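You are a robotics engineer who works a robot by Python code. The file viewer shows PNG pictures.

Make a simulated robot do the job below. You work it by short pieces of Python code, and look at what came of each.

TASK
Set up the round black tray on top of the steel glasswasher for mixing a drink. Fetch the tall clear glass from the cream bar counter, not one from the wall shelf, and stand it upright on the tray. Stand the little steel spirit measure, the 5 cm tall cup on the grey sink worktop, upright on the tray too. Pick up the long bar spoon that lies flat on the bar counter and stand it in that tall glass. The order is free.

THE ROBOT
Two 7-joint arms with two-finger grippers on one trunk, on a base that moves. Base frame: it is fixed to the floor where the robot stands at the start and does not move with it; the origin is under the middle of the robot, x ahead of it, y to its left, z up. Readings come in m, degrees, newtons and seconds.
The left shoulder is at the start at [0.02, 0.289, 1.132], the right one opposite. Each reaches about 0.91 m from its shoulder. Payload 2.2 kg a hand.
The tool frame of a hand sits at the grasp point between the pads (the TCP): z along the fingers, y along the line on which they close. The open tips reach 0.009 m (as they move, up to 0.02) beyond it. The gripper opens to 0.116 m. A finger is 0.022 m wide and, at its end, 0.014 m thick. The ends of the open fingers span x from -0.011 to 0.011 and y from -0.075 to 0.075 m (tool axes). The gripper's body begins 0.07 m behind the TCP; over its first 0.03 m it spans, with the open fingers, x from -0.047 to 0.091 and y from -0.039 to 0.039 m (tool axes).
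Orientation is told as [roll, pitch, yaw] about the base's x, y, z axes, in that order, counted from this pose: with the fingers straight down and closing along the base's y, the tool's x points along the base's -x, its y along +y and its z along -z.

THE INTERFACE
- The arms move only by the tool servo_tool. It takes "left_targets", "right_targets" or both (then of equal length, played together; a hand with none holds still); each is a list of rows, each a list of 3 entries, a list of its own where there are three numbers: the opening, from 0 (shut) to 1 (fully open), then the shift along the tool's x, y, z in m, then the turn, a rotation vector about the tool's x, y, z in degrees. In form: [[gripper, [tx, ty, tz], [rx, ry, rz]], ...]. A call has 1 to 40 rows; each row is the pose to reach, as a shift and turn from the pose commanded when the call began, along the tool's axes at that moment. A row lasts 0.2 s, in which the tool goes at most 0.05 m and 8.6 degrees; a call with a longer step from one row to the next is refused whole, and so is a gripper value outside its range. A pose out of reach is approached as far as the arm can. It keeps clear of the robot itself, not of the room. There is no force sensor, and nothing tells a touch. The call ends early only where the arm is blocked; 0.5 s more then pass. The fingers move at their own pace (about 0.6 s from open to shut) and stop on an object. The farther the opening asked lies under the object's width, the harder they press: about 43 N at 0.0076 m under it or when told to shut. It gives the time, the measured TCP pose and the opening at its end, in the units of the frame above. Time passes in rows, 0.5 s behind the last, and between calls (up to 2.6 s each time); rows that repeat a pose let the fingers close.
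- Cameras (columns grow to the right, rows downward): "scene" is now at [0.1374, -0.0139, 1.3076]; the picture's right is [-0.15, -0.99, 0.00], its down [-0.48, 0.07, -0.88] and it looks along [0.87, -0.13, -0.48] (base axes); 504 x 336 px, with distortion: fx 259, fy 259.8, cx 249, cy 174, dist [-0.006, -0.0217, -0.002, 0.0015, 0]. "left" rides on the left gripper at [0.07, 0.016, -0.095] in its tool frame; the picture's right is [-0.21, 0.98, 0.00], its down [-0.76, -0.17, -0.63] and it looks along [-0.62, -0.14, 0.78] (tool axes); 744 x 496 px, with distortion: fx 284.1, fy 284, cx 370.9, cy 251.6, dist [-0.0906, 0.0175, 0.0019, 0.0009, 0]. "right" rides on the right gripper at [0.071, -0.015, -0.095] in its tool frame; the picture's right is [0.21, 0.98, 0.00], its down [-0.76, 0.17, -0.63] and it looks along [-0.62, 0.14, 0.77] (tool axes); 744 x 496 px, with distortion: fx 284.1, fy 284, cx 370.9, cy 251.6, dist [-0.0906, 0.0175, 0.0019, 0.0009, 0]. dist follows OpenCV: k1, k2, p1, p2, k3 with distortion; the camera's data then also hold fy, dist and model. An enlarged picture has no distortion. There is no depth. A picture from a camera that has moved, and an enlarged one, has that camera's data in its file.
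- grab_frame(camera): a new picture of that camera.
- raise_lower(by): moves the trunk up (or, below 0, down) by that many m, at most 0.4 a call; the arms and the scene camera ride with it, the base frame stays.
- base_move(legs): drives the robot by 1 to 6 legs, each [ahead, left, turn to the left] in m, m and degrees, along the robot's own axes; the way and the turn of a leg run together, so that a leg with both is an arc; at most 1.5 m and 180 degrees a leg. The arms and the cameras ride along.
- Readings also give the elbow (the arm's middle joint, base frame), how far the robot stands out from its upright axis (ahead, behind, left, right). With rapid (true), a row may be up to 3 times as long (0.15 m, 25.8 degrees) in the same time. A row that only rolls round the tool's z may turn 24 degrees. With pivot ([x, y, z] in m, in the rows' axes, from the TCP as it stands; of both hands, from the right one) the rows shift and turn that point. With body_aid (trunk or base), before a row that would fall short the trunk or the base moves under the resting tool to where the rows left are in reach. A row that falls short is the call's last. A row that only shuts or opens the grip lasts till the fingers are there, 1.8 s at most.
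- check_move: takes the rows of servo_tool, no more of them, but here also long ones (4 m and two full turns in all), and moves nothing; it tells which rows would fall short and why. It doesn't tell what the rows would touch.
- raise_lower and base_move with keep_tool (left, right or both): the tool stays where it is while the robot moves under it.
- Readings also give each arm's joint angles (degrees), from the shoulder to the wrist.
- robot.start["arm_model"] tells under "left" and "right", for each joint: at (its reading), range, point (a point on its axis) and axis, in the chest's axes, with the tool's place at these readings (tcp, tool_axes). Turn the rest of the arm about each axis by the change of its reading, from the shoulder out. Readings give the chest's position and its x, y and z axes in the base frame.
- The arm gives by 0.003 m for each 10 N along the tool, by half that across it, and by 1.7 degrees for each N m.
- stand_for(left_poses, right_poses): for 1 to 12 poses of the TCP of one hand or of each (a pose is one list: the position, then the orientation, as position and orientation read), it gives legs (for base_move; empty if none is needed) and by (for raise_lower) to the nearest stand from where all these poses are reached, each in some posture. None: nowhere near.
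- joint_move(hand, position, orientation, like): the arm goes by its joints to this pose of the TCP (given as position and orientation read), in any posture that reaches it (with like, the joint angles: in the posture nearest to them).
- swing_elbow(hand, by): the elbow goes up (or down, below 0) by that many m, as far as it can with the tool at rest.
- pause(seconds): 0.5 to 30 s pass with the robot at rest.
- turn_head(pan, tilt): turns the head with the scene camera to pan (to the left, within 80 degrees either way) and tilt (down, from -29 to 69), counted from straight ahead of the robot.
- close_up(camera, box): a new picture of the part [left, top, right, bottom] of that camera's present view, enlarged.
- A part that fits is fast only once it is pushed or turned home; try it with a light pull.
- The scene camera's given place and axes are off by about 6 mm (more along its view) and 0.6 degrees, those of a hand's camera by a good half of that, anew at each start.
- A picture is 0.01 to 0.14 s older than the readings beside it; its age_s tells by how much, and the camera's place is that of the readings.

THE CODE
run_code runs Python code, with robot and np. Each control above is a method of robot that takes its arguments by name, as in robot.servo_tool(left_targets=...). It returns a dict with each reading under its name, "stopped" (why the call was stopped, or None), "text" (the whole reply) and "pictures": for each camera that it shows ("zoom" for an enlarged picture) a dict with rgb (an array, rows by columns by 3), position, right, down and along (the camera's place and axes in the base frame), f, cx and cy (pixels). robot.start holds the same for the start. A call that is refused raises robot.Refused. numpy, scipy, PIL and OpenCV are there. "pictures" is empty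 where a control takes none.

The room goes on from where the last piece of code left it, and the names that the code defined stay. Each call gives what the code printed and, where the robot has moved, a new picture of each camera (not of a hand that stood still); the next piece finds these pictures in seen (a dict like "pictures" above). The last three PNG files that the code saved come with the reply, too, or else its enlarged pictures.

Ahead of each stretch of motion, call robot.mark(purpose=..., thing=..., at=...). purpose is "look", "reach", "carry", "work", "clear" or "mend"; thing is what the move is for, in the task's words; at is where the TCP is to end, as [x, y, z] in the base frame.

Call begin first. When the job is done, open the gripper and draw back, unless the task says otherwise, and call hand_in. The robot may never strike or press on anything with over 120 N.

Request:
begin()

```text
The code runs in /workdir/runs/start0.
time_s: 0.0
left_position: [0.4681, 0.2107, 1.2002]
left_orientation: [-0.1, 0.0, 0.0]
left_finger_gap: 0.1145
left_joint angles: [165.8, -1.5, 10.7, 92.5, -1.3, -73.1, 11.1]
left_elbow: [0.138, 0.2737, 1.4766]
right_position: [0.4346, -0.1857, 1.1657]
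right_orientation: [-0.1, 0.1, 0.0]
right_finger_gap: 0.1142
right_joint angles: [168.3, -1.2, 15.2, 102.2, -2.2, -66.1, 15.9]
right_elbow: [0.1239, -0.2679, 1.4813]
trunk travel left (down, up): [-0.275, 0.215]
robot x, y, heading: [-0.0012, -0.0001, 0.2]
stands out: [0.515, 0.274, 0.347, 0.347]
chest position: [0.0043, 0.0003, 1.1302]
chest axes: [[1.0, 0.0, -0.0032], [0.0, 1.0, -0.0001], [0.0032, 0.0001, 1.0]]
head pan, tilt: [-8.4, 28.7]
at 0 s; pictures: scene, right, left
```

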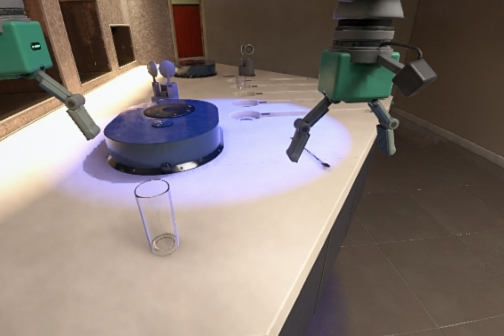

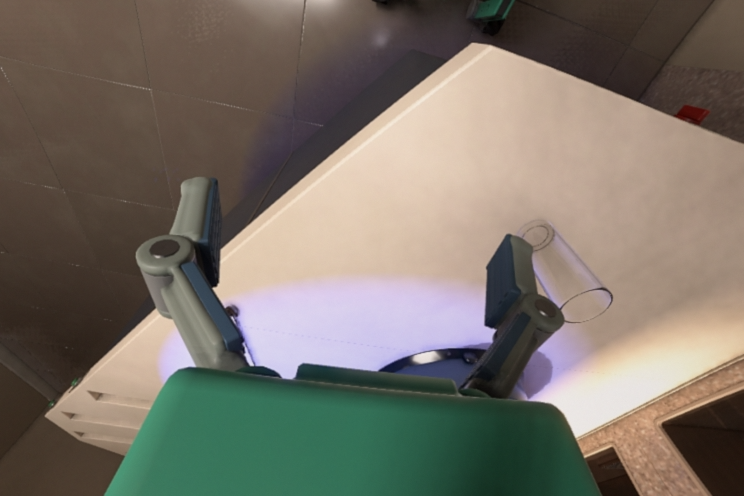

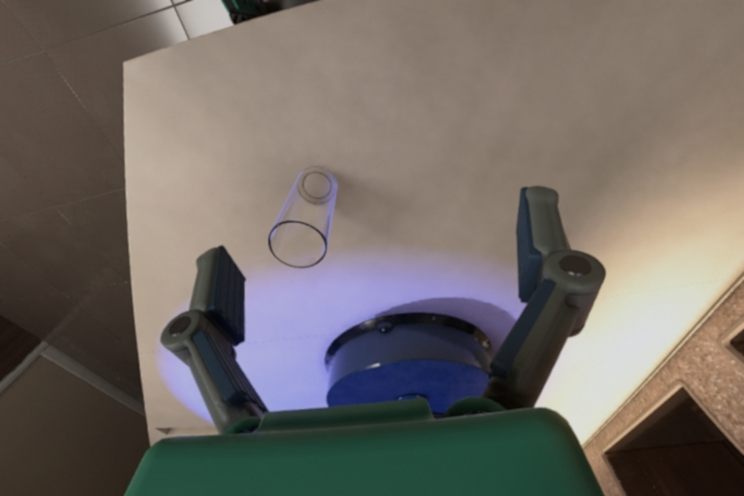

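```python
s=robot.start
print(s.keys())
for k,v in s['pictures'].items():
    print(k,{a:b for a,b in v.items() if a!='rgb'})
print(s['arm_model'])
print(s['text'])
r=robot.close_up(camera='scene',box=[230,90,400,200])
r=robot.close_up(camera='scene',box=[80,160,240,270])
```

```text
dict_keys(['stopped', 'text', 'time_s', 'left_position', 'left_orientation', 'left_finger_gap', 'left_joint angles', 'left_elbow', 'right_position', 'right_orientation', 'right_finger_gap', 'right_joint angles', 'right_elbow', 'trunk travel left (down, up)', 'robot x, y, heading', 'stands out', 'chest position', 'chest axes', 'head pan, tilt', 'pictures', 'arm_model'])
scene {'position': array([ 0.1374, -0.0139,  1.3076]), 'right': array([-1.454e-01, -9.894e-01,  5.000e-04]), 'down': array([-0.4786,  0.0699, -0.8753]), 'along': array([ 0.8659, -0.1275, -0.4836]), 'f': 259.0, 'cx': 249.0, 'cy': 174.0, 'fy': 259.8, 'dist': array([-0.006 , -0.0217, -0.002 ,  0.0015,  0.    ]), 'model': 'radial', 'age_s': 0.031}
right {'position': array([ 0.3662, -0.2016,  1.2584]), 'right': array([-2.159e-01,  9.764e-01, -1.000e-04]), 'down': array([0.7573, 0.1674, 0.6313]), 'along': array([ 0.6165,  0.1363, -0.7755]), 'f': 284.1, 'cx': 370.9, 'cy': 251.6, 'fy': 284.0, 'dist': array([-0.0906,  0.0175,  0.0019,  0.0009,  0.    ]), 'model': 'radial', 'age_s': 0.028}
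left {'position': array([0.3959, 0.226 , 1.2937]), 'right': array([ 2.160e-01,  9.764e-01, -2.000e-04]), 'down': array([ 0.757 , -0.1674,  0.6316]), 'along': array([ 0.6166, -0.1365, -0.7753]), 'f': 284.1, 'cx': 370.9, 'cy': 251.6, 'fy': 284.0, 'dist': array([-0.0906,  0.0175,  0.0019,  0.0009,  0.    ]), 'model': 'radial', 'age_s': 0.039}
{'left': {'at': [165.79, -1.45, 10.69, 92.54, -1.3, -73.1, 11.1], 'range': [[-66.0, 170.0], [-23.0, 147.0], [-147.0, 147.0], [2.0, 144.0], [-164.0, 164.0], [-115.0, 115.0], [-172.0, 172.0]], 'point': [[0.0164, 0.2155, 0.0011], [0.0164, 0.2885, 0.0011], [0.0429, 0.2857, 0.107], [0.1344, 0.2734, 0.3465], [0.2444, 0.2526, 0.3458], [0.4593, 0.2105, 0.2806], [0.4596, 0.2105, 0.2256]], 'axis': [[0.0, -1.0, -0.0001], [-0.9702, 0.0, 0.2424], [-0.2423, 0.0254, -0.9699], [0.186, 0.9823, -0.0207], [-0.9405, 0.1841, 0.2855], [-0.1924, -0.9813, -0.001], [-0.0055, 0.0, 1.0]], 'slides': [False, False, False, False, False, False, False], 'tcp': [0.4604, 0.2105, 0.073], 'tool_axes': [[-1.0, 0.0, -0.0055], [0.0, 1.0, 0.0], [0.0055, 0.0, -1.0]]}, 'right': {'at': [168.26, -1.18, 15.15, 102.2, -2.16, -66.06, 15.95], 'range': [[-66.0, 170.0], [-23.0, 147.0], [-147.0, 147.0], [2.0, 144.0], [-164.0, 164.0], [-115.0, 115.0], [-172.0, 172.0]], 'point': [[0.0164, -0.2157, 0.0011], [0.0164, -0.2887, 0.0011], [0.0383, -0.2864, 0.108], [0.1189, -0.2731, 0.3514], [0.2259, -0.2437, 0.3369], [0.4272, -0.1863, 0.2453], [0.4275, -0.1863, 0.1903]], 'axis': [[0.0, -1.0, -0.0001], [0.9797, 0.0, -0.2003], [0.2003, 0.0204, 0.9795], [-0.26, 0.965, 0.033], [0.881, 0.2511, -0.4011], [0.2747, -0.9615, 0.0015], [0.0053, 0.0, -1.0]], 'slides': [False, False, False, False, False, False, False], 'tcp': [0.4283, -0.1863, 0.0377], 'tool_axes': [[-1.0, 0.0, -0.0053], [0.0, 1.0, 0.0], [0.0053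, 0.0, -1.0]]}}
time_s: 0.0
left_position: [0.4681, 0.2107, 1.2002]
left_orientation: [-0.1, 0.0, 0.0]
left_finger_gap: 0.1145
left_joint angles: [165.8, -1.5, 10.7, 92.5, -1.3, -73.1, 11.1]
left_elbow: [0.138, 0.2737, 1.4766]
right_position: [0.4346, -0.1857, 1.1657]
right_orientation: [-0.1, 0.1, 0.0]
right_finger_gap: 0.1142
right_joint angles: [168.3, -1.2, 15.2, 102.2, -2.2, -66.1, 15.9]
right_elbow: [0.1239, -0.2679, 1.4813]
trunk travel left (down, up): [-0.275, 0.215]
robot x, y, heading: [-0.0012, -0.0001, 0.2]
stands out: [0.515, 0.274, 0.347, 0.347]
chest position: [0.0043, 0.0003, 1.1302]
chest axes: [[1.0, 0.0, -0.0032], [0.0, 1.0, -0.0001], [0.0032, 0.0001, 1.0]]
head pan, tilt: [-8.4, 28.7]
at 0 s; pictures: 002_zoom.png, 003_zoom.png
```

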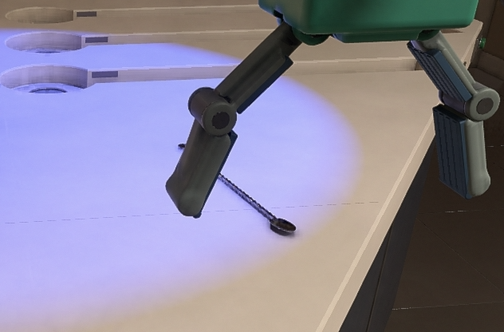

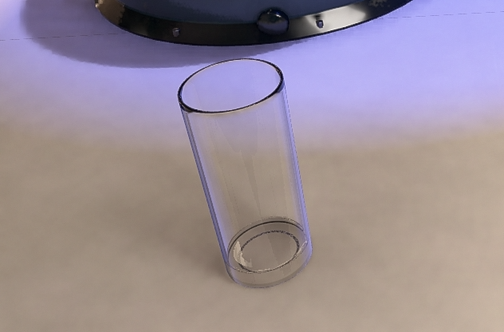

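```python
import cv2, PIL.Image as I
from scipy.spatial.transform import Rotation as R
P={}
for k,v in robot.start['pictures'].items(): P['s_'+k]=v
def save(p,name,scale=1):
    im=I.fromarray(p['rgb'] if isinstance(p,dict) else p)
    if scale!=1: im=im.resize((int(im.width*scale),int(im.height*scale)),I.LANCZOS)
    im.save(name+'.png')
def K(p): return np.array([[p['f'],0,p['cx']],[0,p.get('fy',p['f']),p['cy']],[0,0,1.]])
def D(p): return np.array(p['dist'],float) if p.get('dist') is not None else np.zeros(5)
def ray(p,u,v):
    x=cv2.undistortPointsIter(np.array([[[u,v]]],float),K(p),D(p),None,None,(3,100,1e-9))[0,0]
    d=np.array(p['right'])*x[0]+np.array(p['down'])*x[1]+np.array(p['along'])
    return np.array(p['position']),d/np.linalg.norm(d)
def onz(p,u,v,z):
    o,d=ray(p,u,v); return o+d*(z-o[2])/d[2]
def proj(p,X):
    X=np.atleast_2d(X)-p['position']
    c=np.stack([X@p['right'],X@p['down'],X@p['along']],1)
    return cv2.projectPoints(c,np.zeros(3),np.zeros(3),K(p),D(p))[0][:,0]
def tri(*obs):
    A=np.zeros((3,3));b=np.zeros(3);rs=[ray(*o) for o in obs]
    for o,d in rs:
        M=np.eye(3)-np.outer(d,d);A+=M;b+=M@o
    X=np.linalg.solve(A,b)
    return X,[float(np.linalg.norm(np.cross(X-o,d))) for o,d in rs]
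np.set_printoptions(precision=4,suppress=True)
robot.mark(purpose='look',thing='glasswasher and sink worktop',at=[0.4346,-0.1857,1.1657])
r=robot.turn_head(pan=-70,tilt=25); P['r70']=r['pictures']['scene']; save(P['r70'],'r70',2)
print(r['text'])
```

```text
Traceback (most recent call last):
  File "code2", line 30, in <module>
    r=robot.turn_head(pan=-70,tilt=25); P['r70']=r['pictures']['scene']; save(P['r70'],'r70',2)
                                                 ~~~~~~~~~~~~~^^^^^^^^^
KeyError: 'scene'
at 2 s; pictures: scene
```

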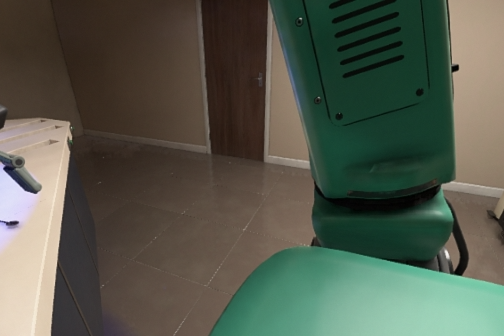

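```python
P['r70']=seen['scene']
r=robot.turn_head(pan=75,tilt=22); print(r['text'])
P['l75']=robot.grab_frame(camera='scene')['pictures']['scene']; save(P['l75'],'l75',2)
```

```text
time_s: 4.4
left_position: [0.4685, 0.2107, 1.2003]
left_orientation: [-0.1, 0.1, 0.0]
left_finger_gap: 0.1145
left_joint angles: [165.7, -1.5, 10.7, 92.4, -1.3, -73.2, 11.1]
left_elbow: [0.1406, 0.2753, 1.4752]
right_position: [0.4348, -0.1856, 1.1658]
right_orientation: [-0.1, 0.1, 0.0]
right_finger_gap: 0.1142
right_joint angles: [168.2, -1.2, 15.1, 102.1, -2.2, -66.2, 15.9]
right_elbow: [0.1239, -0.2679, 1.4813]
trunk travel left (down, up): [-0.275, 0.215]
robot x, y, heading: [-0.0012, -0.0001, 0.2]
stands out: [0.516, 0.274, 0.348, 0.347]
chest position: [0.0042, 0.0004, 1.1302]
chest axes: [[1.0, 0.0, -0.0031], [0.0, 1.0, -0.0002], [0.0031, 0.0002, 1.0]]
head pan, tilt: [74.9, 22.1]
at 4 s; pictures: scene, l75.png
```

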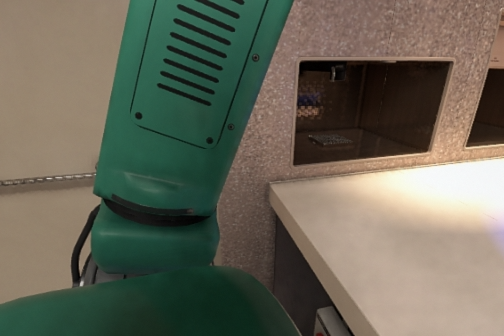

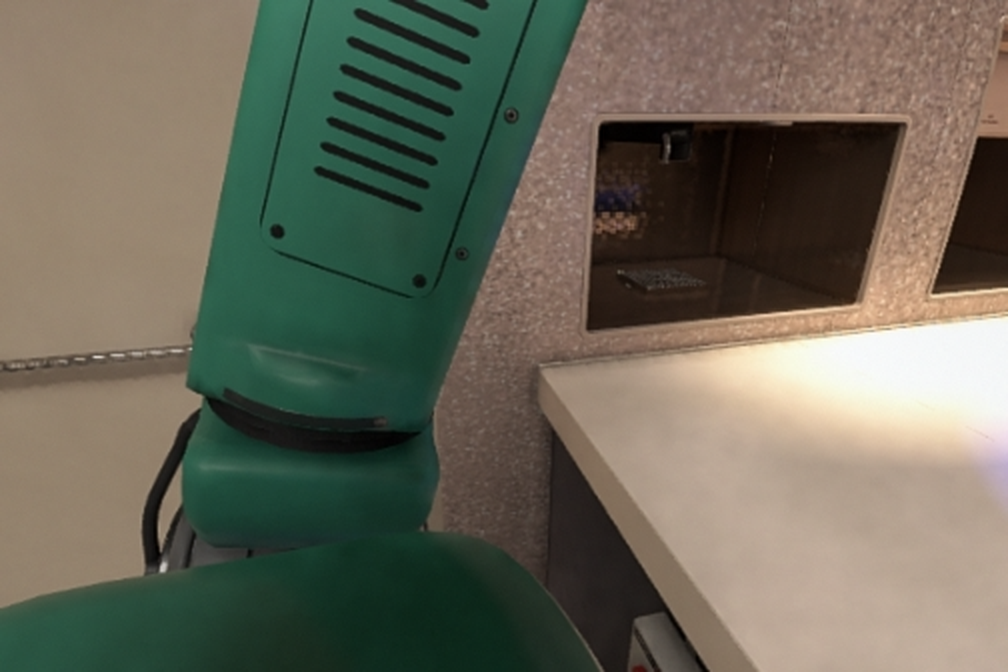

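```python
S,L,Rr=P['s_scene'],P['s_left'],P['s_right']
print(tri((S,152.5,188.5),(L,298,244.5),(Rr,586.5,305)))
print(tri((S,164.5,243),(L,316,185),(Rr,537,236)))
def crop(p,box,name,sc=4):
    im=I.fromarray(p['rgb']).crop(box); im=im.resize((im.width*sc,im.height*sc),I.BICUBIC); im.save(name+'.png')
crop(Rr,(170,250,330,400),'a',5); crop(L,(240,150,380,290),'b',5); crop(Rr,(490,200,640,340),'c',5)
```

```text
(array([0.5616, 0.1057, 1.0502]), [0.004241802864234972, 0.0021294630112608805, 0.004355916792793295])
(array([0.559 , 0.1048, 0.9146]), [0.0062669538754176095, 0.003302130216222117, 0.004757988501888813])
at 4 s; pictures: a.png, b.png, c.png
```

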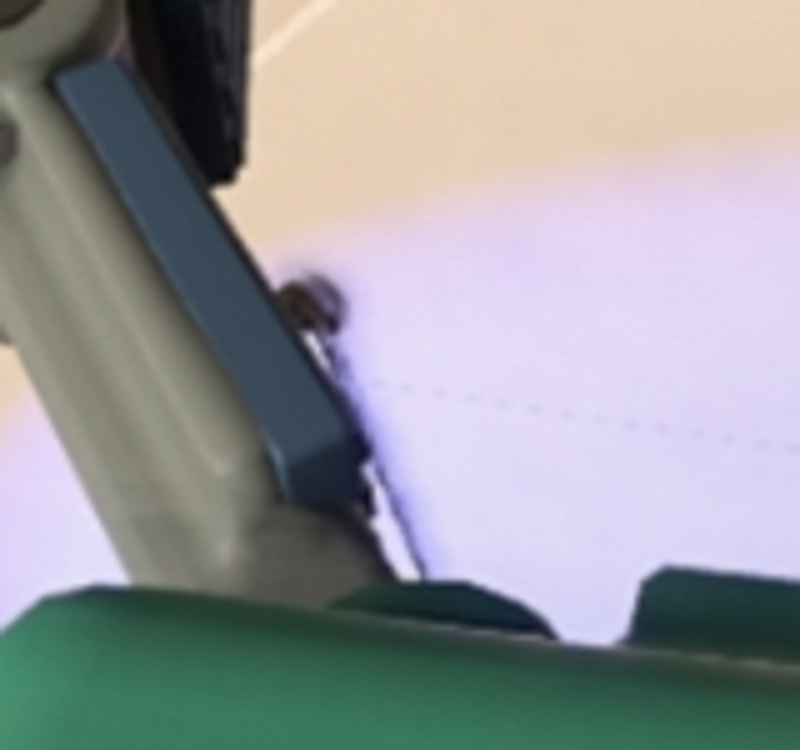

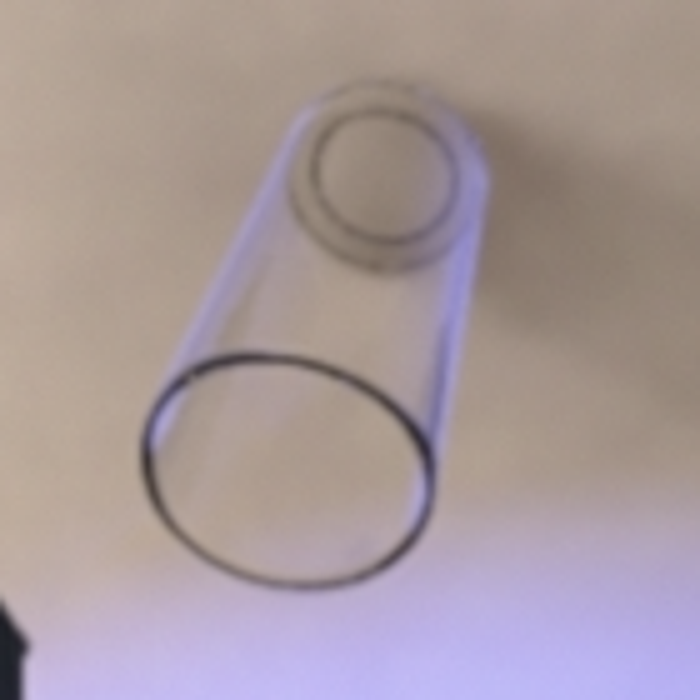

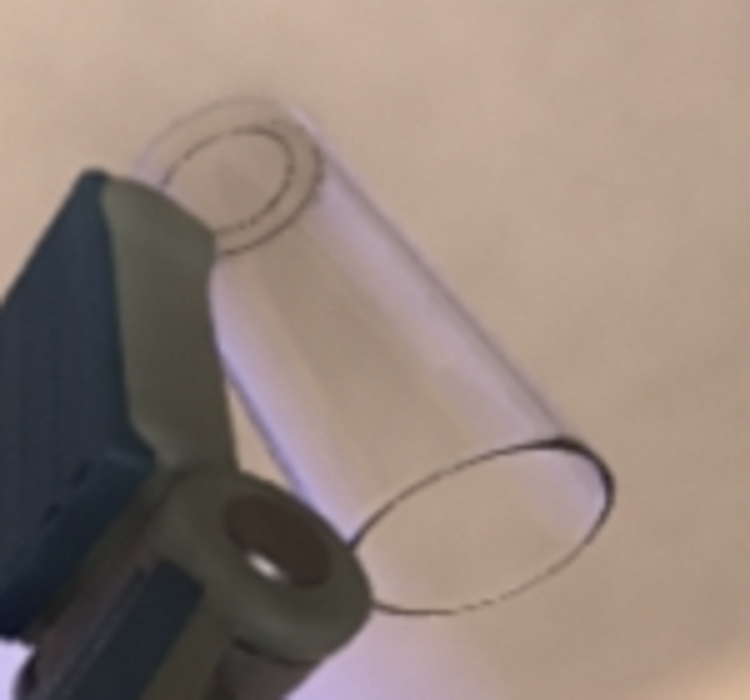

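```python
print('corner',tri((L,124,63),(Rr,491,45)))
z=0.902
for uv in [(124,63),(124,200),(135,350),(150,444),(320,0),(200,37)]: print('L',uv,onz(L,*uv,z))
for uv in [(491,45),(743,144),(600,88),(474,43),(223,246),(45,416)]: print('R',uv,onz(Rr,*uv,z))
for uv in [(277,335),(330,245),(384,127),(326,164.5),(291,138.5),(106,150),(222,150),(165,172)]: print('S',uv,onz(S,*uv,z))
print('bowl',tri((S,325.5,165),(Rr,232,311)))
l75=P['l75']
for uv in [(270,184),(365,335),(503,157)]: print('l75',uv,onz(l75,*uv,z))
for uv in [(268.5,241),(327,247),(292,221),(303,267.5)]: print(onz(L,*uv,1.05))
```

```text
corner (array([ 0.3468, -0.076 ,  0.9014]), [0.0005603697104236744, 0.000560369710423706])
L (124, 63) [ 0.3475 -0.0756  0.902 ]
L (124, 200) [ 0.5113 -0.2169  0.902 ]
L (135, 350) [ 0.9056 -0.5492  0.902 ]
L (150, 444) [ 1.6533 -1.1583  0.902 ]
L (320, 0) [0.3529 0.179  0.902 ]
L (200, 37) [0.3502 0.0328 0.902 ]
R (491, 45) [ 0.3463 -0.0761  0.902 ]
R (743, 144) [0.3557 0.3103 0.902 ]
R (600, 88) [0.3509 0.0681 0.902 ]
R (474, 43) [ 0.3492 -0.0945  0.902 ]
R (223, 246) [ 0.6899 -0.3774  0.902 ]
R (45, 416) [ 1.7158 -1.1941  0.902 ]
S (277, 335) [ 0.354 -0.089  0.902]
S (330, 245) [ 0.5238 -0.2483  0.902 ]
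S (384, 127) [ 1.2303 -0.8321  0.902 ]
S (326, 164.5) [ 0.8919 -0.3947  0.902 ]
S (291, 138.5) [ 1.1486 -0.3451  0.902 ]
S (106, 150) [1.1343 0.4044 0.902 ]
S (222, 150) [ 1.069  -0.0449  0.902 ]
S (165, 172) [0.9166 0.1507 0.902 ]
bowl (array([ 0.8169, -0.3595,  0.9371]), [0.004382008323076037, 0.004382008323075866])
l75 (270, 184) [0.386 0.964 0.902]
l75 (365, 335) [0.3346 0.3332 0.902 ]
l75 (503, 157) [1.6562 0.9525 0.902 ]
[0.5511 0.0776 1.05  ]
[0.573  0.1376 1.05  ]
[0.5327 0.1128 1.05  ]
[0.5959 0.1006 1.05  ]
at 4 s; pictures: none, as the robot has not moved
```

```python
from scipy.spatial.transform import Slerp
from scipy.interpolate import PchipInterpolator, CubicSpline
R0=R.from_matrix(np.diag([-1.,1,-1]))
def ori(rpy): return R.from_euler('xyz',rpy,degrees=True)*R0
def rpy(Rm): return (Rm*R0.inv()).as_euler('xyz',degrees=True)
st=dict(r)
def upd(r):
    global st
    if 'left_position' in r: st=dict(r)
    if r.get('stopped'): print('STOPPED',r['stopped'])
    return r
def pose(h): return np.array(st[h+'_position'],float),ori(st[h+'_orientation'])
def show():
    for k in ['time_s','left_position','left_orientation','left_finger_gap','left_joint angles','left_elbow','right_position','right_orientation','right_finger_gap','right_joint angles','right_elbow','robot x, y, heading','stands out','chest position','trunk travel left (down, up)','head pan, tilt']: print(k,st.get(k))
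G={'left':1.0,'right':1.0}
def path(h,wps,v=0.035,w=6.0,n=None,ease=True,start=None):
    """wps: list of (pos,Rot,grip); gives list of (pos,Rot,grip) rows along a smooth path"""
    p0,r0=start if start else pose(h)
    ps=[p0]+[np.array(x[0],float) for x in wps]; rs=[r0]+[x[1] for x in wps]; gs=[G[h]]+[x[2] for x in wps]
    seg=[max(np.linalg.norm(ps[i+1]-ps[i])/v,np.degrees((rs[i].inv()*rs[i+1]).magnitude())/w,1e-3) for i in range(len(wps))]
    t=np.r_[0,np.cumsum(seg)]
    if n is None: n=int(np.ceil(t[-1]))+(2 if ease else 0)
    u=np.linspace(0,1,2001); a=min(0.45,2.0/n) if ease else 1e-6
    vel=np.minimum(1,np.minimum(u,1-u)/a+0.05); s=np.cumsum(vel); s=(s-s[0])/(s[-1]-s[0])
    tt=np.clip(np.interp(np.arange(1,n+1)/n,u,s)*t[-1],0,t[-1])
    f=PchipInterpolator(t,np.array(ps)); sl=Slerp(t,R.concatenate(rs))
    return [(f(x),sl(x),float(np.interp(x,t,gs))) for x in tt]
def rows(h,pl):
    p0,r0=pose(h)
    return [[float(np.clip(g,0,1)),r0.inv().apply(p-p0).tolist(),(r0.inv()*q).as_rotvec(degrees=True).tolist()] for p,q,g in pl]
def go(left=None,right=None,check=False,**kw):
    a={}
    if left: a['left_targets']=rows('left',left)
    if right: a['right_targets']=rows('right',right)
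    if check:
        r=robot.check_move(**a); print(r['text']); return r
    r=upd(robot.servo_tool(**a,**kw))
    if left: G['left']=left[-1][2]
    if right: G['right']=right[-1][2]
    return r
def grip(h,g,n=1):
    r=upd(robot.servo_tool(**{h+'_targets':[[g,[0,0,0],[0,0,0]]]*n})); G[h]=g; return r
def snap(c,name=None):
    p=robot.grab_frame(camera=c)['pictures'][c]
    if name: P[name]=p
    return p
def zoom(c,box,name=None):
    p=robot.close_up(camera=c,box=box)['pictures']['zoom']
    if name: P[name]=p
    return p
gl=np.array([0.562,0.107,1.008]); Rg=ori([0,-30,-15]); az=Rg.apply([0,0,1])
pre=gl-0.10*az
print(pre)
go(left=path('left',[(pre,Rg,1),(gl,Rg,1)]),check=True)
```

```text
[0.5137 0.1199 1.0946]
every row is in reach
at 4 s; pictures: scene
```

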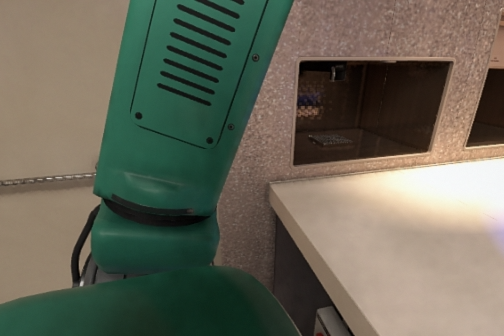

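```python
robot.mark(purpose='reach',thing='tall clear glass',at=gl.tolist())
upd(robot.turn_head(pan=-5,tilt=30))
go(left=path('left',[(pre,Rg,1)])); show()
```

```text
time_s 8.9
left_position [0.5118, 0.1211, 1.0946]
left_orientation [0.2, -29.7, -14.8]
left_finger_gap 0.1145
left_joint angles [164.5, -6.9, 18.3, 113.4, -3.5, -19.9, 7.9]
left_elbow [0.1461, 0.2345, 1.4689]
right_position [0.4346, -0.1861, 1.1658]
right_orientation [-0.1, 0.1, 0.0]
right_finger_gap 0.1142
right_joint angles [168.2, -1.2, 15.1, 102.1, -2.2, -66.2, 15.9]
right_elbow [0.1239, -0.2679, 1.4813]
robot x, y, heading [-0.0012, -0.0001, 0.2]
stands out [0.543, 0.274, 0.352, 0.347]
chest position [0.0041, -0.0001, 1.1302]
trunk travel left (down, up) [-0.275, 0.215]
head pan, tilt [-4.9, 30.0]
at 9 s; pictures: scene, left
```

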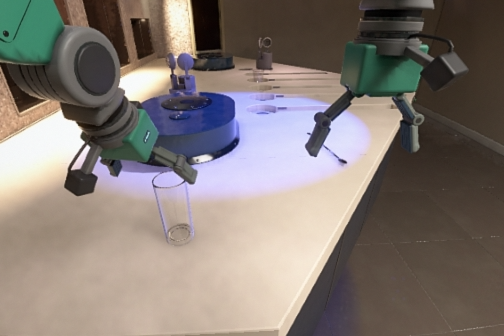

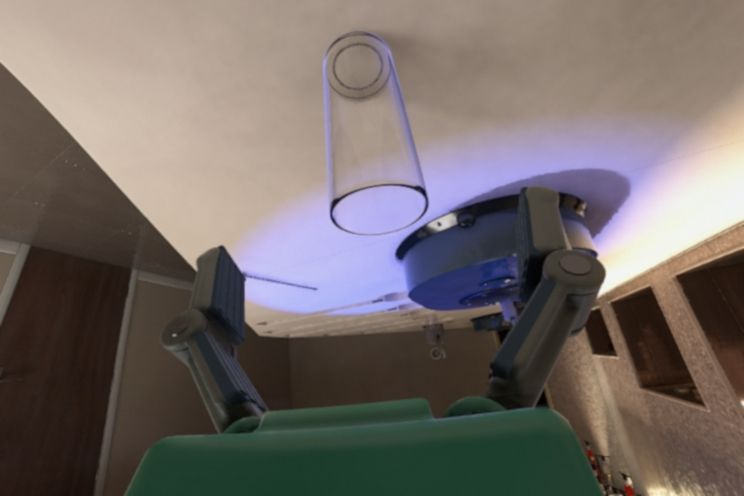

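```python
from scipy.optimize import least_squares
P['l1']=seen['left']; P['s1']=seen['scene']
L1=P['l1']
def draw(p,curves,name,box=None,sc=3):
    im=p['rgb']; 
    if box is None: box=(0,0,im.shape[1],im.shape[0])
    im=cv2.resize(im[box[1]:box[3],box[0]:box[2]],None,fx=sc,fy=sc,interpolation=cv2.INTER_CUBIC)
    for c in curves:
        uv=(proj(p,c)+0.5-np.array(box[:2]))*sc-0.5
        for q in uv:
            if np.all(np.abs(q)<1e4): cv2.circle(im,(int(round(q[0])),int(round(q[1]))),1,(255,0,0),-1)
    I.fromarray(im).save(name+'.png')
def circ(c,r,n=40):
    a=np.linspace(0,2*np.pi,n,endpoint=False); return np.array(c)+r*np.stack([np.cos(a),np.sin(a),0*a],1)
def fitcirc(obs,x0):
    def f(x):
        o=[]
        for p,pts in obs:
            for uv in pts: o.append(np.linalg.norm(onz(p,*uv,x[2])[:2]-x[:2])-x[3])
        return o
    s=least_squares(f,x0); return s.x,np.abs(s.fun).max()
x,e=fitcirc([(L,[(268.5,238),(327,247),(292,221),(301,267.5)]),(L1,[(331,213),(427.5,203),(382,184),(372,234.5)])],[0.56,0.107,1.05,0.032]); print(x,e)
draw(L1,[circ(x[:3],x[3]),circ([x[0],x[1],0.902],0.029)],'a',(280,10,480,260),4)
draw(L,[circ(x[:3],x[3]),circ([x[0],x[1],0.902],0.029)],'b',(240,150,380,290),4)
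```

```text
[0.5623 0.1083 1.0529 0.0317] 0.00069447790284978
at 9 s; pictures: a.png, b.png
```

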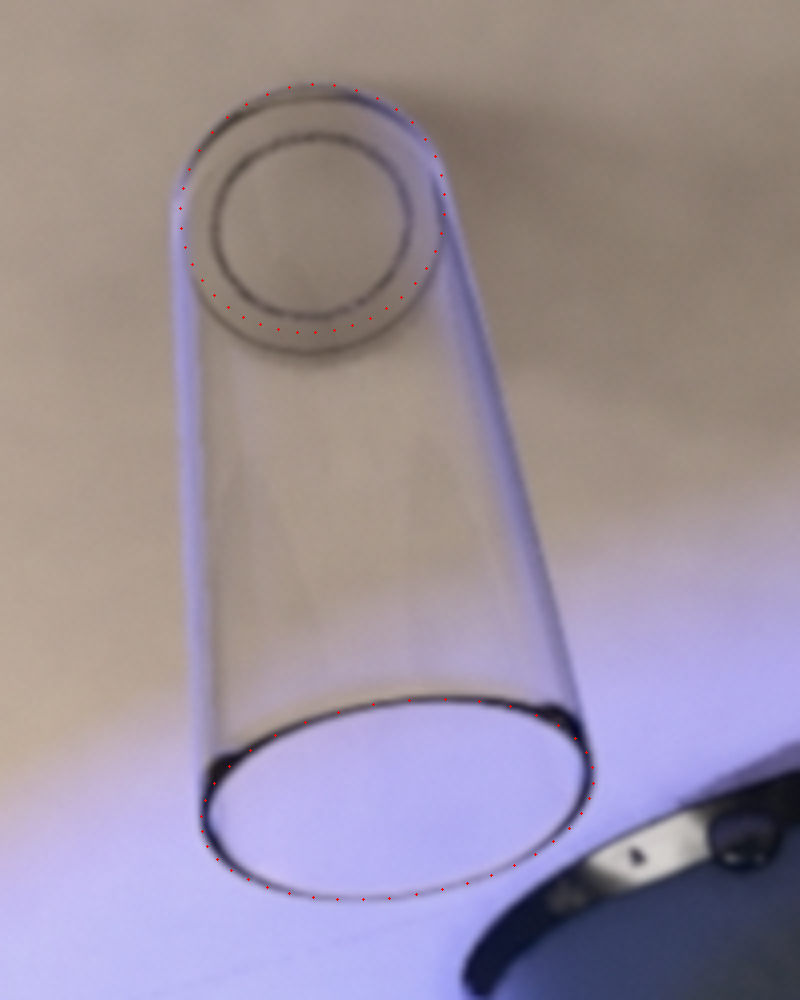

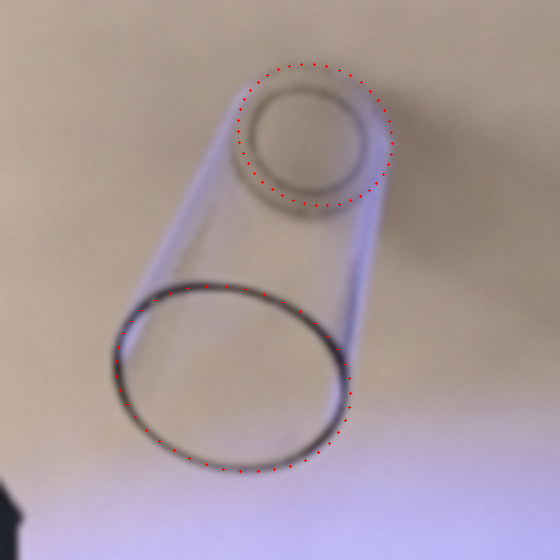

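```python
gl=np.array([0.5623,0.1083,1.012])
robot.mark(purpose='reach',thing='tall clear glass',at=gl.tolist())
st['left_position']=pre; st['left_orientation']=rpy(Rg)
pl=path('left',[(gl,Rg,0.85)],v=0.025)
go(left=pl); print(st['left_position'],st['left_orientation'],st['left_finger_gap'])
grip('left',0.48,2); show()
```

```text
[0.5615, 0.1085, 1.0141] [0.3, -30.0, -15.1] 0.0976
time_s 12.5
left_position [0.561, 0.1096, 1.0136]
left_orientation [0.3, -30.1, -14.9]
left_finger_gap 0.0591
left_joint angles [150.6, -11.4, 15.6, 107.0, -3.6, -11.6, 8.2]
left_elbow [0.2206, 0.2101, 1.4277]
right_position [0.4364, -0.1881, 1.1658]
right_orientation [-0.1, 0.1, 0.0]
right_finger_gap 0.1142
right_joint angles [168.3, -1.2, 15.2, 102.2, -2.2, -66.1, 15.9]
right_elbow [0.1255, -0.2728, 1.4806]
robot x, y, heading [-0.0012, -0.0001, 0.2]
stands out [0.591, 0.274, 0.356, 0.348]
chest position [0.0046, -0.0004, 1.1308]
trunk travel left (down, up) [-0.275, 0.215]
head pan, tilt [-4.9, 30.0]
at 13 s; pictures: scene, left
```

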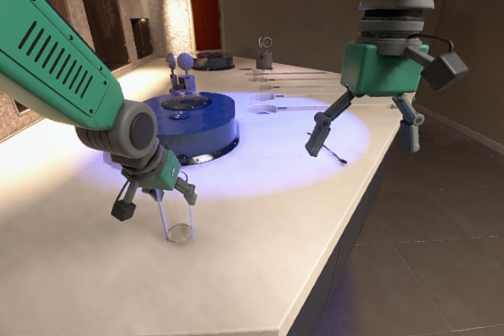

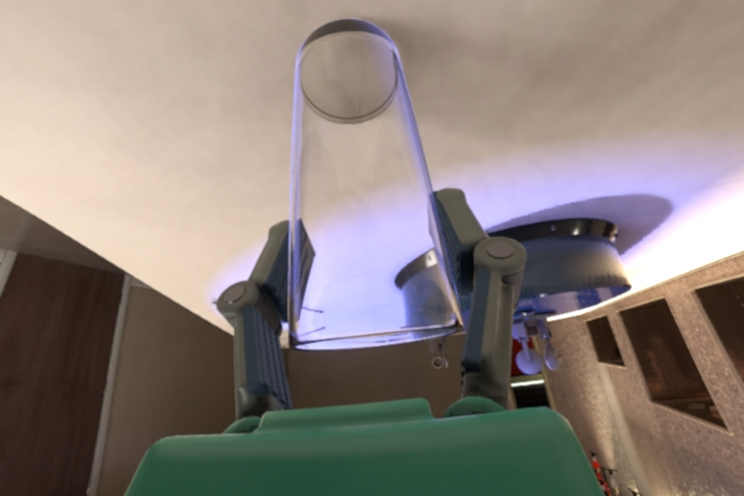

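```python
P['l2']=seen['left']; GL_GRASP=pose('left')
car=np.array([0.47,0.20,1.20])
robot.mark(purpose='carry',thing='tall clear glass',at=car.tolist())
p,q=pose('left')
go(left=path('left',[(p+[-0.005,0.003,0.06],Rg,0.48),(car,ori([0,-30,-10]),0.48)],v=0.03)); show()
z1=zoom('scene',[280,110,370,180],'z1'); print({a:b for a,b in z1.items() if a!='rgb'})
```

```text
time_s 15.8
left_position [0.4702, 0.1983, 1.1972]
left_orientation [-0.2, -29.8, -10.1]
left_finger_gap 0.0591
left_joint angles [170.1, 23.2, 31.9, 114.6, -46.0, -46.1, 40.1]
left_elbow [0.1036, 0.4197, 1.4629]
right_position [0.4363, -0.1853, 1.1651]
right_orientation [-0.2, 0.1, 0.0]
right_finger_gap 0.1142
right_joint angles [168.2, -1.2, 15.1, 102.1, -2.2, -66.2, 15.9]
right_elbow [0.1254, -0.2726, 1.4813]
robot x, y, heading [-0.0012, -0.0001, 0.2]
stands out [0.497, 0.274, 0.495, 0.346]
chest position [0.0035, 0.0017, 1.1305]
trunk travel left (down, up) [-0.275, 0.215]
head pan, tilt [-4.9, 30.0]
{'position': array([ 0.1375, -0.0071,  1.3054]), 'right': array([-0.085 , -0.9964,  0.0011]), 'down': array([-0.5001,  0.0417, -0.8649]), 'along': array([ 0.8618, -0.0741, -0.5019]), 'f': 1231.7, 'cx': -109.5, 'cy': 302.9, 'age_s': 0.035}
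at 16 s; pictures: scene, left, 018_zoom.png
```

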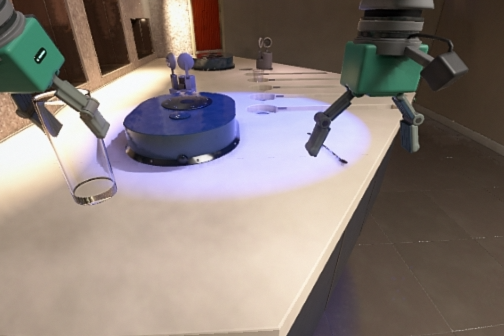

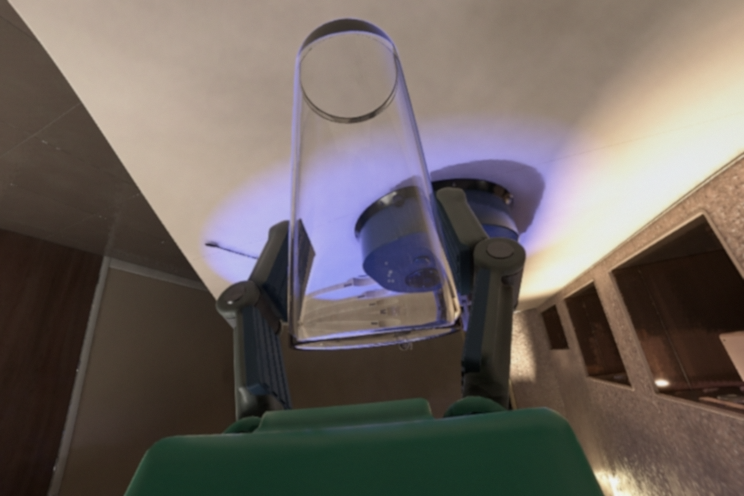

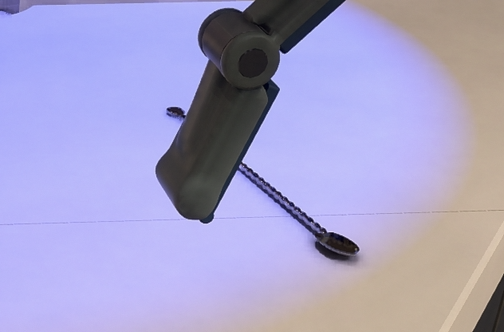

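```python
P['l3']=seen['left']; P['s3']=seen['scene']
print(onz(z1,338,245,0.908),onz(z1,175,113,0.906),onz(z1,358,251,0.91))
print(tri((z1,338,245),(P['l3'],212,244)),tri((z1,175,113),(L1,317,289)))
print(onz(P['l3'],212,244,0.908),onz(L1,317,289,0.906))
s3=P['s3']
for uv in [(288,333),(330,262),(392,140),(126,155),(240,140),(185,166)]: print(uv,onz(s3,*uv,0.902))
# base of counter on the floor
for uv in [(320,335),(352,250),(383,185)]: print('floor',uv,onz(s3,*uv,0.0))
r70=P['r70']
for uv in [(103,330),(98,250),(75,140),(210,154),(268,163),(450,190),(497,218),(85,135)]: print('r70',uv,onz(r70,*uv,0.0))
print(robot.stand_for(right_poses=[[[1.05,-0.36,0.915],[0,0,11]],[[1.05,-0.36,1.1],[0,0,11]]])['text'])
```

```text
[ 0.8743 -0.3849  0.908 ] [ 1.1344 -0.344   0.906 ] [ 0.8607 -0.3932  0.91  ]
(array([ 0.8531, -0.3741,  0.9169]), [0.002244416850376089, 0.0022444168503757103]) (array([ 1.133 , -0.3434,  0.9069]), [0.00033633743769570306, 0.0003363374376960358])
[ 0.8624 -0.3864  0.908 ] [ 1.1369 -0.346   0.906 ]
(288, 333) [ 0.3478 -0.0846  0.902 ]
(330, 262) [ 0.4747 -0.1957  0.902 ]
(392, 140) [ 1.0515 -0.6617  0.902 ]
(126, 155) [0.9995 0.3585 0.902 ]
(240, 140) [ 1.1026 -0.0537  0.902 ]
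(185, 166) [0.8993 0.1381 0.902 ]
floor (320, 335) [ 0.7944 -0.4112  0.    ]
floor (352, 250) [ 1.314  -0.7998  0.    ]
floor (383, 185) [ 2.0679 -1.4334  0.    ]
r70 (103, 330) [ 1.0939 -0.6414  0.    ]
r70 (98, 250) [ 1.6291 -1.0994  0.    ]
r70 (75, 140) [ 4.2225 -2.9679  0.    ]
r70 (210, 154) [ 1.7934 -3.1745  0.    ]
r70 (268, 163) [ 0.9199 -3.1438  0.    ]
r70 (450, 190) [-1.1191 -3.0991  0.    ]
r70 (497, 218) [-1.3693 -2.6269  0.    ]
r70 (85, 135) [ 4.3176 -3.2406  0.    ]
Traceback (most recent call last):
  File "code11", line 12, in <module>
    print(robot.stand_for(right_poses=[[[1.05,-0.36,0.915],[0,0,11]],[[1.05,-0.36,1.1],[0,0,11]]])['text'])
          ~~~~~~~~~~~~~~~^^^^^^^^^^^^^^^^^^^^^^^^^^^^^^^^^^^^^^^^^^^^^^^^^^^^^^^^^^^^^^^^^^^^^^^^^
Refused: a pose must be a list of 6 entries
at 16 s; pictures: none, as the robot has not moved
```

```python
def legs(wps):
    x,y,h=st['robot x, y, heading']; out=[]
    for X,Y,H in wps:
        dh=(H-h+180)%360-180; th=np.radians(dh)
        d=R.from_euler('z',-h,degrees=True).apply([X-x,Y-y,0])[:2]
        V=np.eye(2) if abs(th)<1e-6 else np.array([[np.sin(th),-(1-np.cos(th))],[1-np.cos(th),np.sin(th)]])/th
        a=np.linalg.solve(V,d); out.append([float(a[0]),float(a[1]),float(dh)]); x,y,h=X,Y,H
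    return out
lg=legs([(-0.01,-0.34,18),(0.54,-0.745,50)]); print(lg)
robot.mark(purpose='reach',thing='long bar spoon',at=[0.96,-0.53,1.165])
upd(robot.base_move(legs=lg)); show()
```

```text
[[-0.06269900593737428, -0.33557804765765026, 17.80000000000001], [0.2325076827932881, -0.6517542021378322, 32.0]]
time_s 21.8
left_position [0.6769, -0.2268, 1.1969]
left_orientation [-0.2, -29.9, 40.1]
left_finger_gap 0.0591
left_joint angles [170.0, 23.1, 31.9, 114.6, -46.1, -46.0, 40.1]
left_elbow [0.2778, -0.3711, 1.465]
right_position [0.9514, -0.5001, 1.1647]
right_orientation [-0.2, 0.1, 50.4]
right_finger_gap 0.1142
right_joint angles [168.2, -1.2, 15.1, 102.1, -2.2, -66.2, 15.9]
right_elbow [0.8189, -0.798, 1.4828]
robot x, y, heading [0.5292, -0.7163, 50.4]
stands out [0.498, 0.313, 0.495, 0.346]
chest position [0.5326, -0.7141, 1.1309]
trunk travel left (down, up) [-0.275, 0.215]
head pan, tilt [-4.9, 30.0]
at 22 s; pictures: scene, right, left
```

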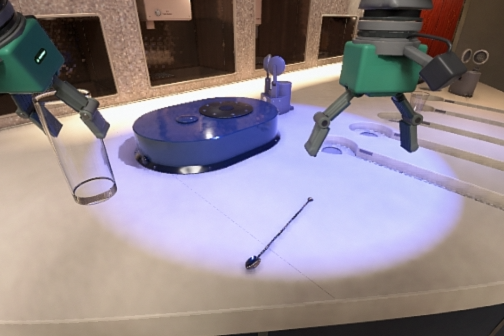

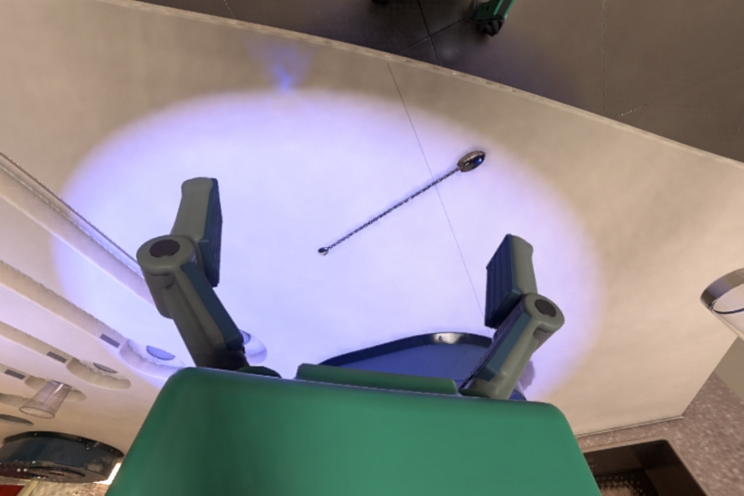

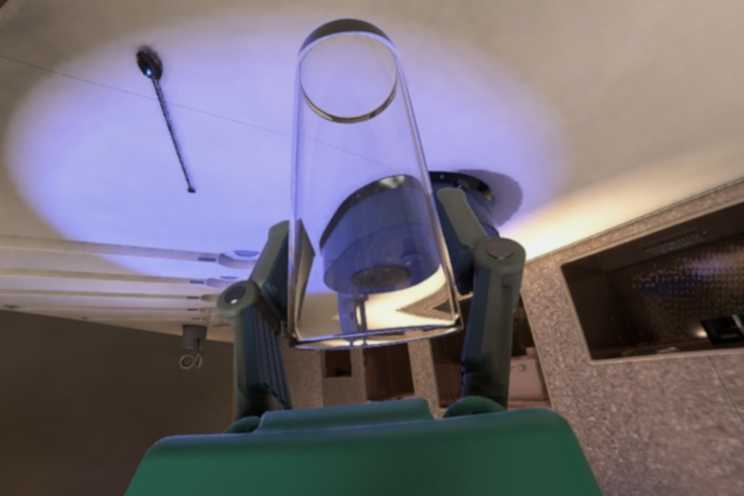

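```python
P['s4'],P['r4'],P['l4']=seen['scene'],seen['right'],seen['left']
zs=zoom('scene',[215,185,350,275],'zs4'); zr=zoom('right',[305,135,500,265],'zr4'); zl=zoom('left',[50,35,290,200],'zl4')
print(zs['rgb'].shape,zr['rgb'].shape,zl['rgb'].shape)
```

```text
(332, 504, 3) (500, 744, 3) (500, 744, 3)
at 22 s; pictures: 022_zoom.png, 023_zoom.png, 024_zoom.png
```

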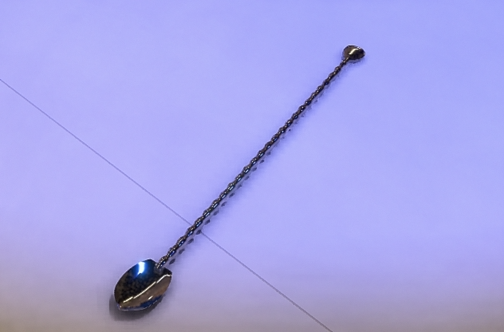

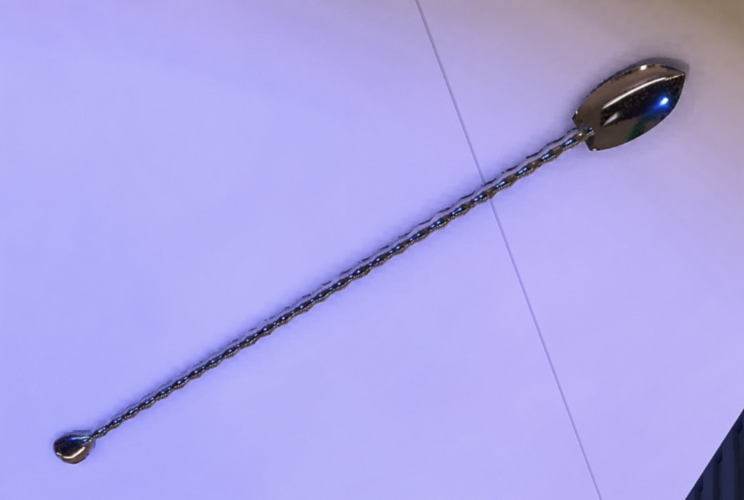

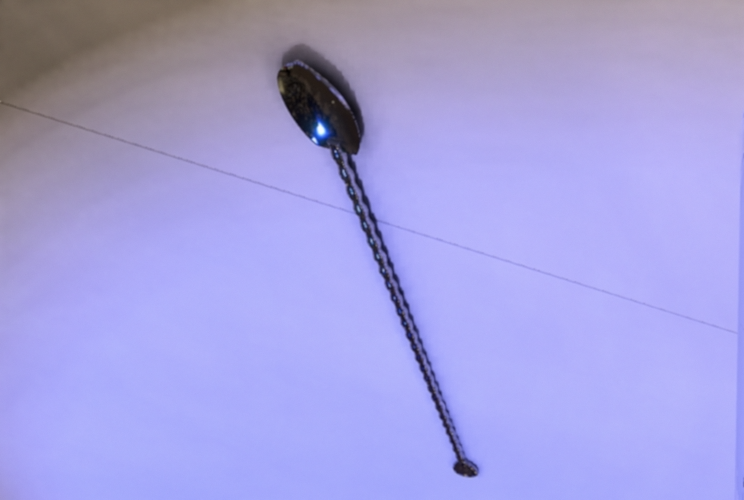

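```python
for n,o in [('knob',[(zs,353.5,53.5),(zr,72,447),(zl,465.5,468)]),('neck',[(zs,160,265),(zr,587,133),(zl,335,148)]),('tip',[(zs,120,307),(zr,686,74),(zl,284,66)])]:
    print(n,tri(*o),tri(o[1],o[2]),tri(o[0],o[1]))
print(onz(zr,72,447,0.907),onz(zr,587,133,0.910),onz(zr,686,74,0.912))
print('bowl w',np.linalg.norm(onz(zr,615,72,0.912)-onz(zr,645,132,0.912)),'knob w',np.linalg.norm(onz(zr,62,433,0.907)-onz(zr,77,463,0.907)))
r4=P['r4']
print([onz(r4,*uv,0.902) for uv in [(120,2),(390,62),(743,168)]])
print([onz(r4,*uv,0.0) for uv in [(478,30),(500,32),(380,3)]])
```

```text
knob (array([ 1.1189, -0.3413,  0.9096]), [0.004298139046119714, 0.0042821878192248345, 0.0008214998707369219]) (array([ 1.1207, -0.3422,  0.9059]), [0.0018129881336821703, 0.0018129881336827747]) (array([ 1.1151, -0.3445,  0.9144]), [0.0040977449405681455, 0.004097744940567988])
neck (array([ 0.8819, -0.3797,  0.9118]), [0.0046067391849243956, 0.0032424094791765217, 0.0022658291292457404]) (array([ 0.8822, -0.3811,  0.9079]), [0.0002197951831443703, 0.00021979518314432973]) (array([ 0.8823, -0.3808,  0.9149]), [0.003700219762751835, 0.003700219762752048])
tip (array([ 0.8468, -0.3878,  0.9172]), [0.004603965456285138, 0.003297461732351729, 0.0025121789016743054]) (array([ 0.8478, -0.3899,  0.9139]), [0.0007914537273644383, 0.000791453727364505]) (array([ 0.848 , -0.3861,  0.916 ]), [0.003741775947437209, 0.0037417759474372364])
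[ 1.1186 -0.3447  0.907 ] [ 0.8823 -0.3823  0.91  ] [ 0.8479 -0.3882  0.912 ]
bowl w 0.02520896067438835 knob w 0.017327309484923135
[array([ 1.1294, -0.7131,  0.902 ]), array([ 0.9133, -0.5308,  0.902 ]), array([ 0.5075, -0.2012,  0.902 ])]
[array([ 0.5665, -0.4031,  0.    ]), array([ 0.4941, -0.3625,  0.    ]), array([ 0.8512, -0.6328,  0.    ])]
at 22 s; pictures: none, as the robot has not moved
```

```python
tip=np.array([0.848,-0.3875,0.913]); knob=np.array([1.1195,-0.3435,0.906]); neck=np.array([0.8822,-0.3818,0.908])
u=(knob-neck); u[2]=0; u/=np.linalg.norm(u); yaw=np.degrees(np.arctan2(u[1],u[0])); print(yaw)
gp=neck+u*(0.195-0.035); gp[2]=0.921; Rs=ori([0,0,yaw]); print(gp)
pre=gp+[0,0,0.045]
pl=path('right',[(gp+[-0.015,-0.025,0.12],ori([0,0,yaw+7]),0.45),(pre,Rs,0.25)])
c=go(right=pl+[(gp,Rs,0.25)],check=True)
if 'every row' in c['text']:
    robot.mark(purpose='reach',thing='long bar spoon',at=gp.tolist())
    go(right=pl); show()
```

```text
9.16841989124474
[ 1.0402 -0.3563  0.921 ]
every row is in reach
time_s 25.1
left_position [0.6764, -0.2266, 1.1969]
left_orientation [-0.2, -29.9, 40.1]
left_finger_gap 0.0591
left_joint angles [170.2, 23.2, 31.9, 114.8, -46.1, -46.0, 40.2]
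left_elbow [0.2756, -0.3696, 1.4631]
right_position [1.0412, -0.3592, 0.9689]
right_orientation [0.3, -0.3, 9.4]
right_finger_gap 0.0274
right_joint angles [131.9, -13.5, 1.9, 75.6, 9.2, -55.1, 47.1]
right_elbow [0.8784, -0.6096, 1.3443]
robot x, y, heading [0.5291, -0.7161, 50.4]
stands out [0.649, 0.312, 0.495, 0.356]
chest position [0.5322, -0.7135, 1.1314]
trunk travel left (down, up) [-0.275, 0.215]
head pan, tilt [-4.9, 30.0]
at 25 s; pictures: scene, right
```

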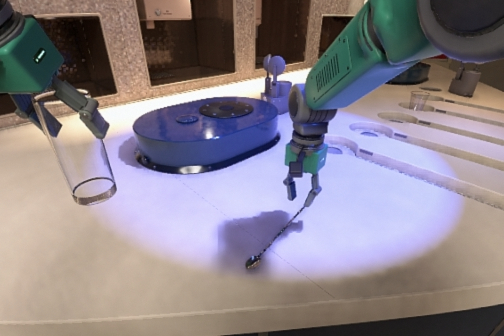

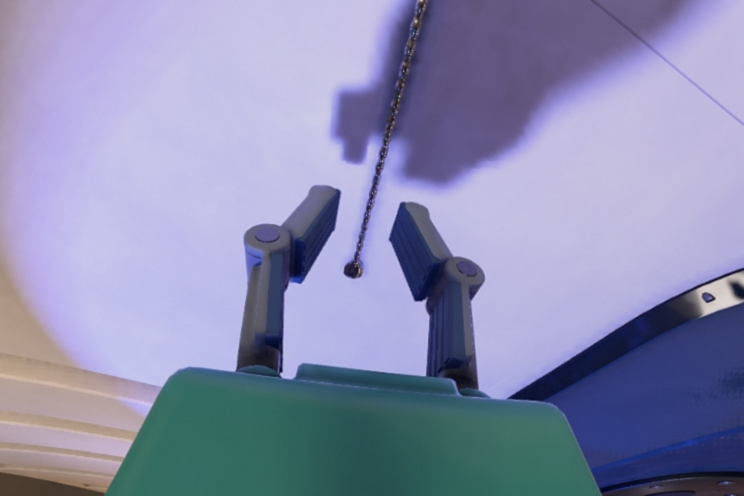

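```python
r5=P['r5']=seen['right']; P['s5']=seen['scene']
rr=robot.grab_frame(camera='right'); print(rr['text']); r5=P['r5']=rr['pictures']['right']
zr5=zoom('right',[270,150,480,290],'zr5'); zs5=zoom('scene',[260,160,350,220],'zs5')
def camR(p): return np.stack([p['right'],p['down'],p['along']],1)
def handcal(p,pos,rot): return rot.inv().apply(p['position']-np.array(pos)), rot.inv().as_matrix()@camR(p)
CAL={h:handcal(robot.start['pictures'][h],robot.start[h+'_position'],ori(robot.start[h+'_orientation'])) for h in ['left','right']}
print(CAL)
def tcp_from(p,h):
    Rm=R.from_matrix(camR(p)@CAL[h][1].T); return p['position']-Rm.apply(CAL[h][0]),Rm
t,q=tcp_from(r5,'right'); print(t,rpy(q))
```

```text
taken
{'left': (array([ 0.0722,  0.0151, -0.0935]), array([[-0.216 , -0.757 , -0.6166],
       [ 0.9764, -0.1685, -0.1351],
       [-0.0015, -0.6313,  0.7755]])), 'right': (array([ 0.0686, -0.0161, -0.0926]), array([[ 0.2159, -0.7562, -0.6179],
       [ 0.9764,  0.1663,  0.1377],
       [-0.0012, -0.6329,  0.7742]]))}
[ 1.0392 -0.359   0.9708] [ 0.0462 -0.2292  9.4464]
at 25 s; pictures: 029_zoom.png, 030_zoom.png
```

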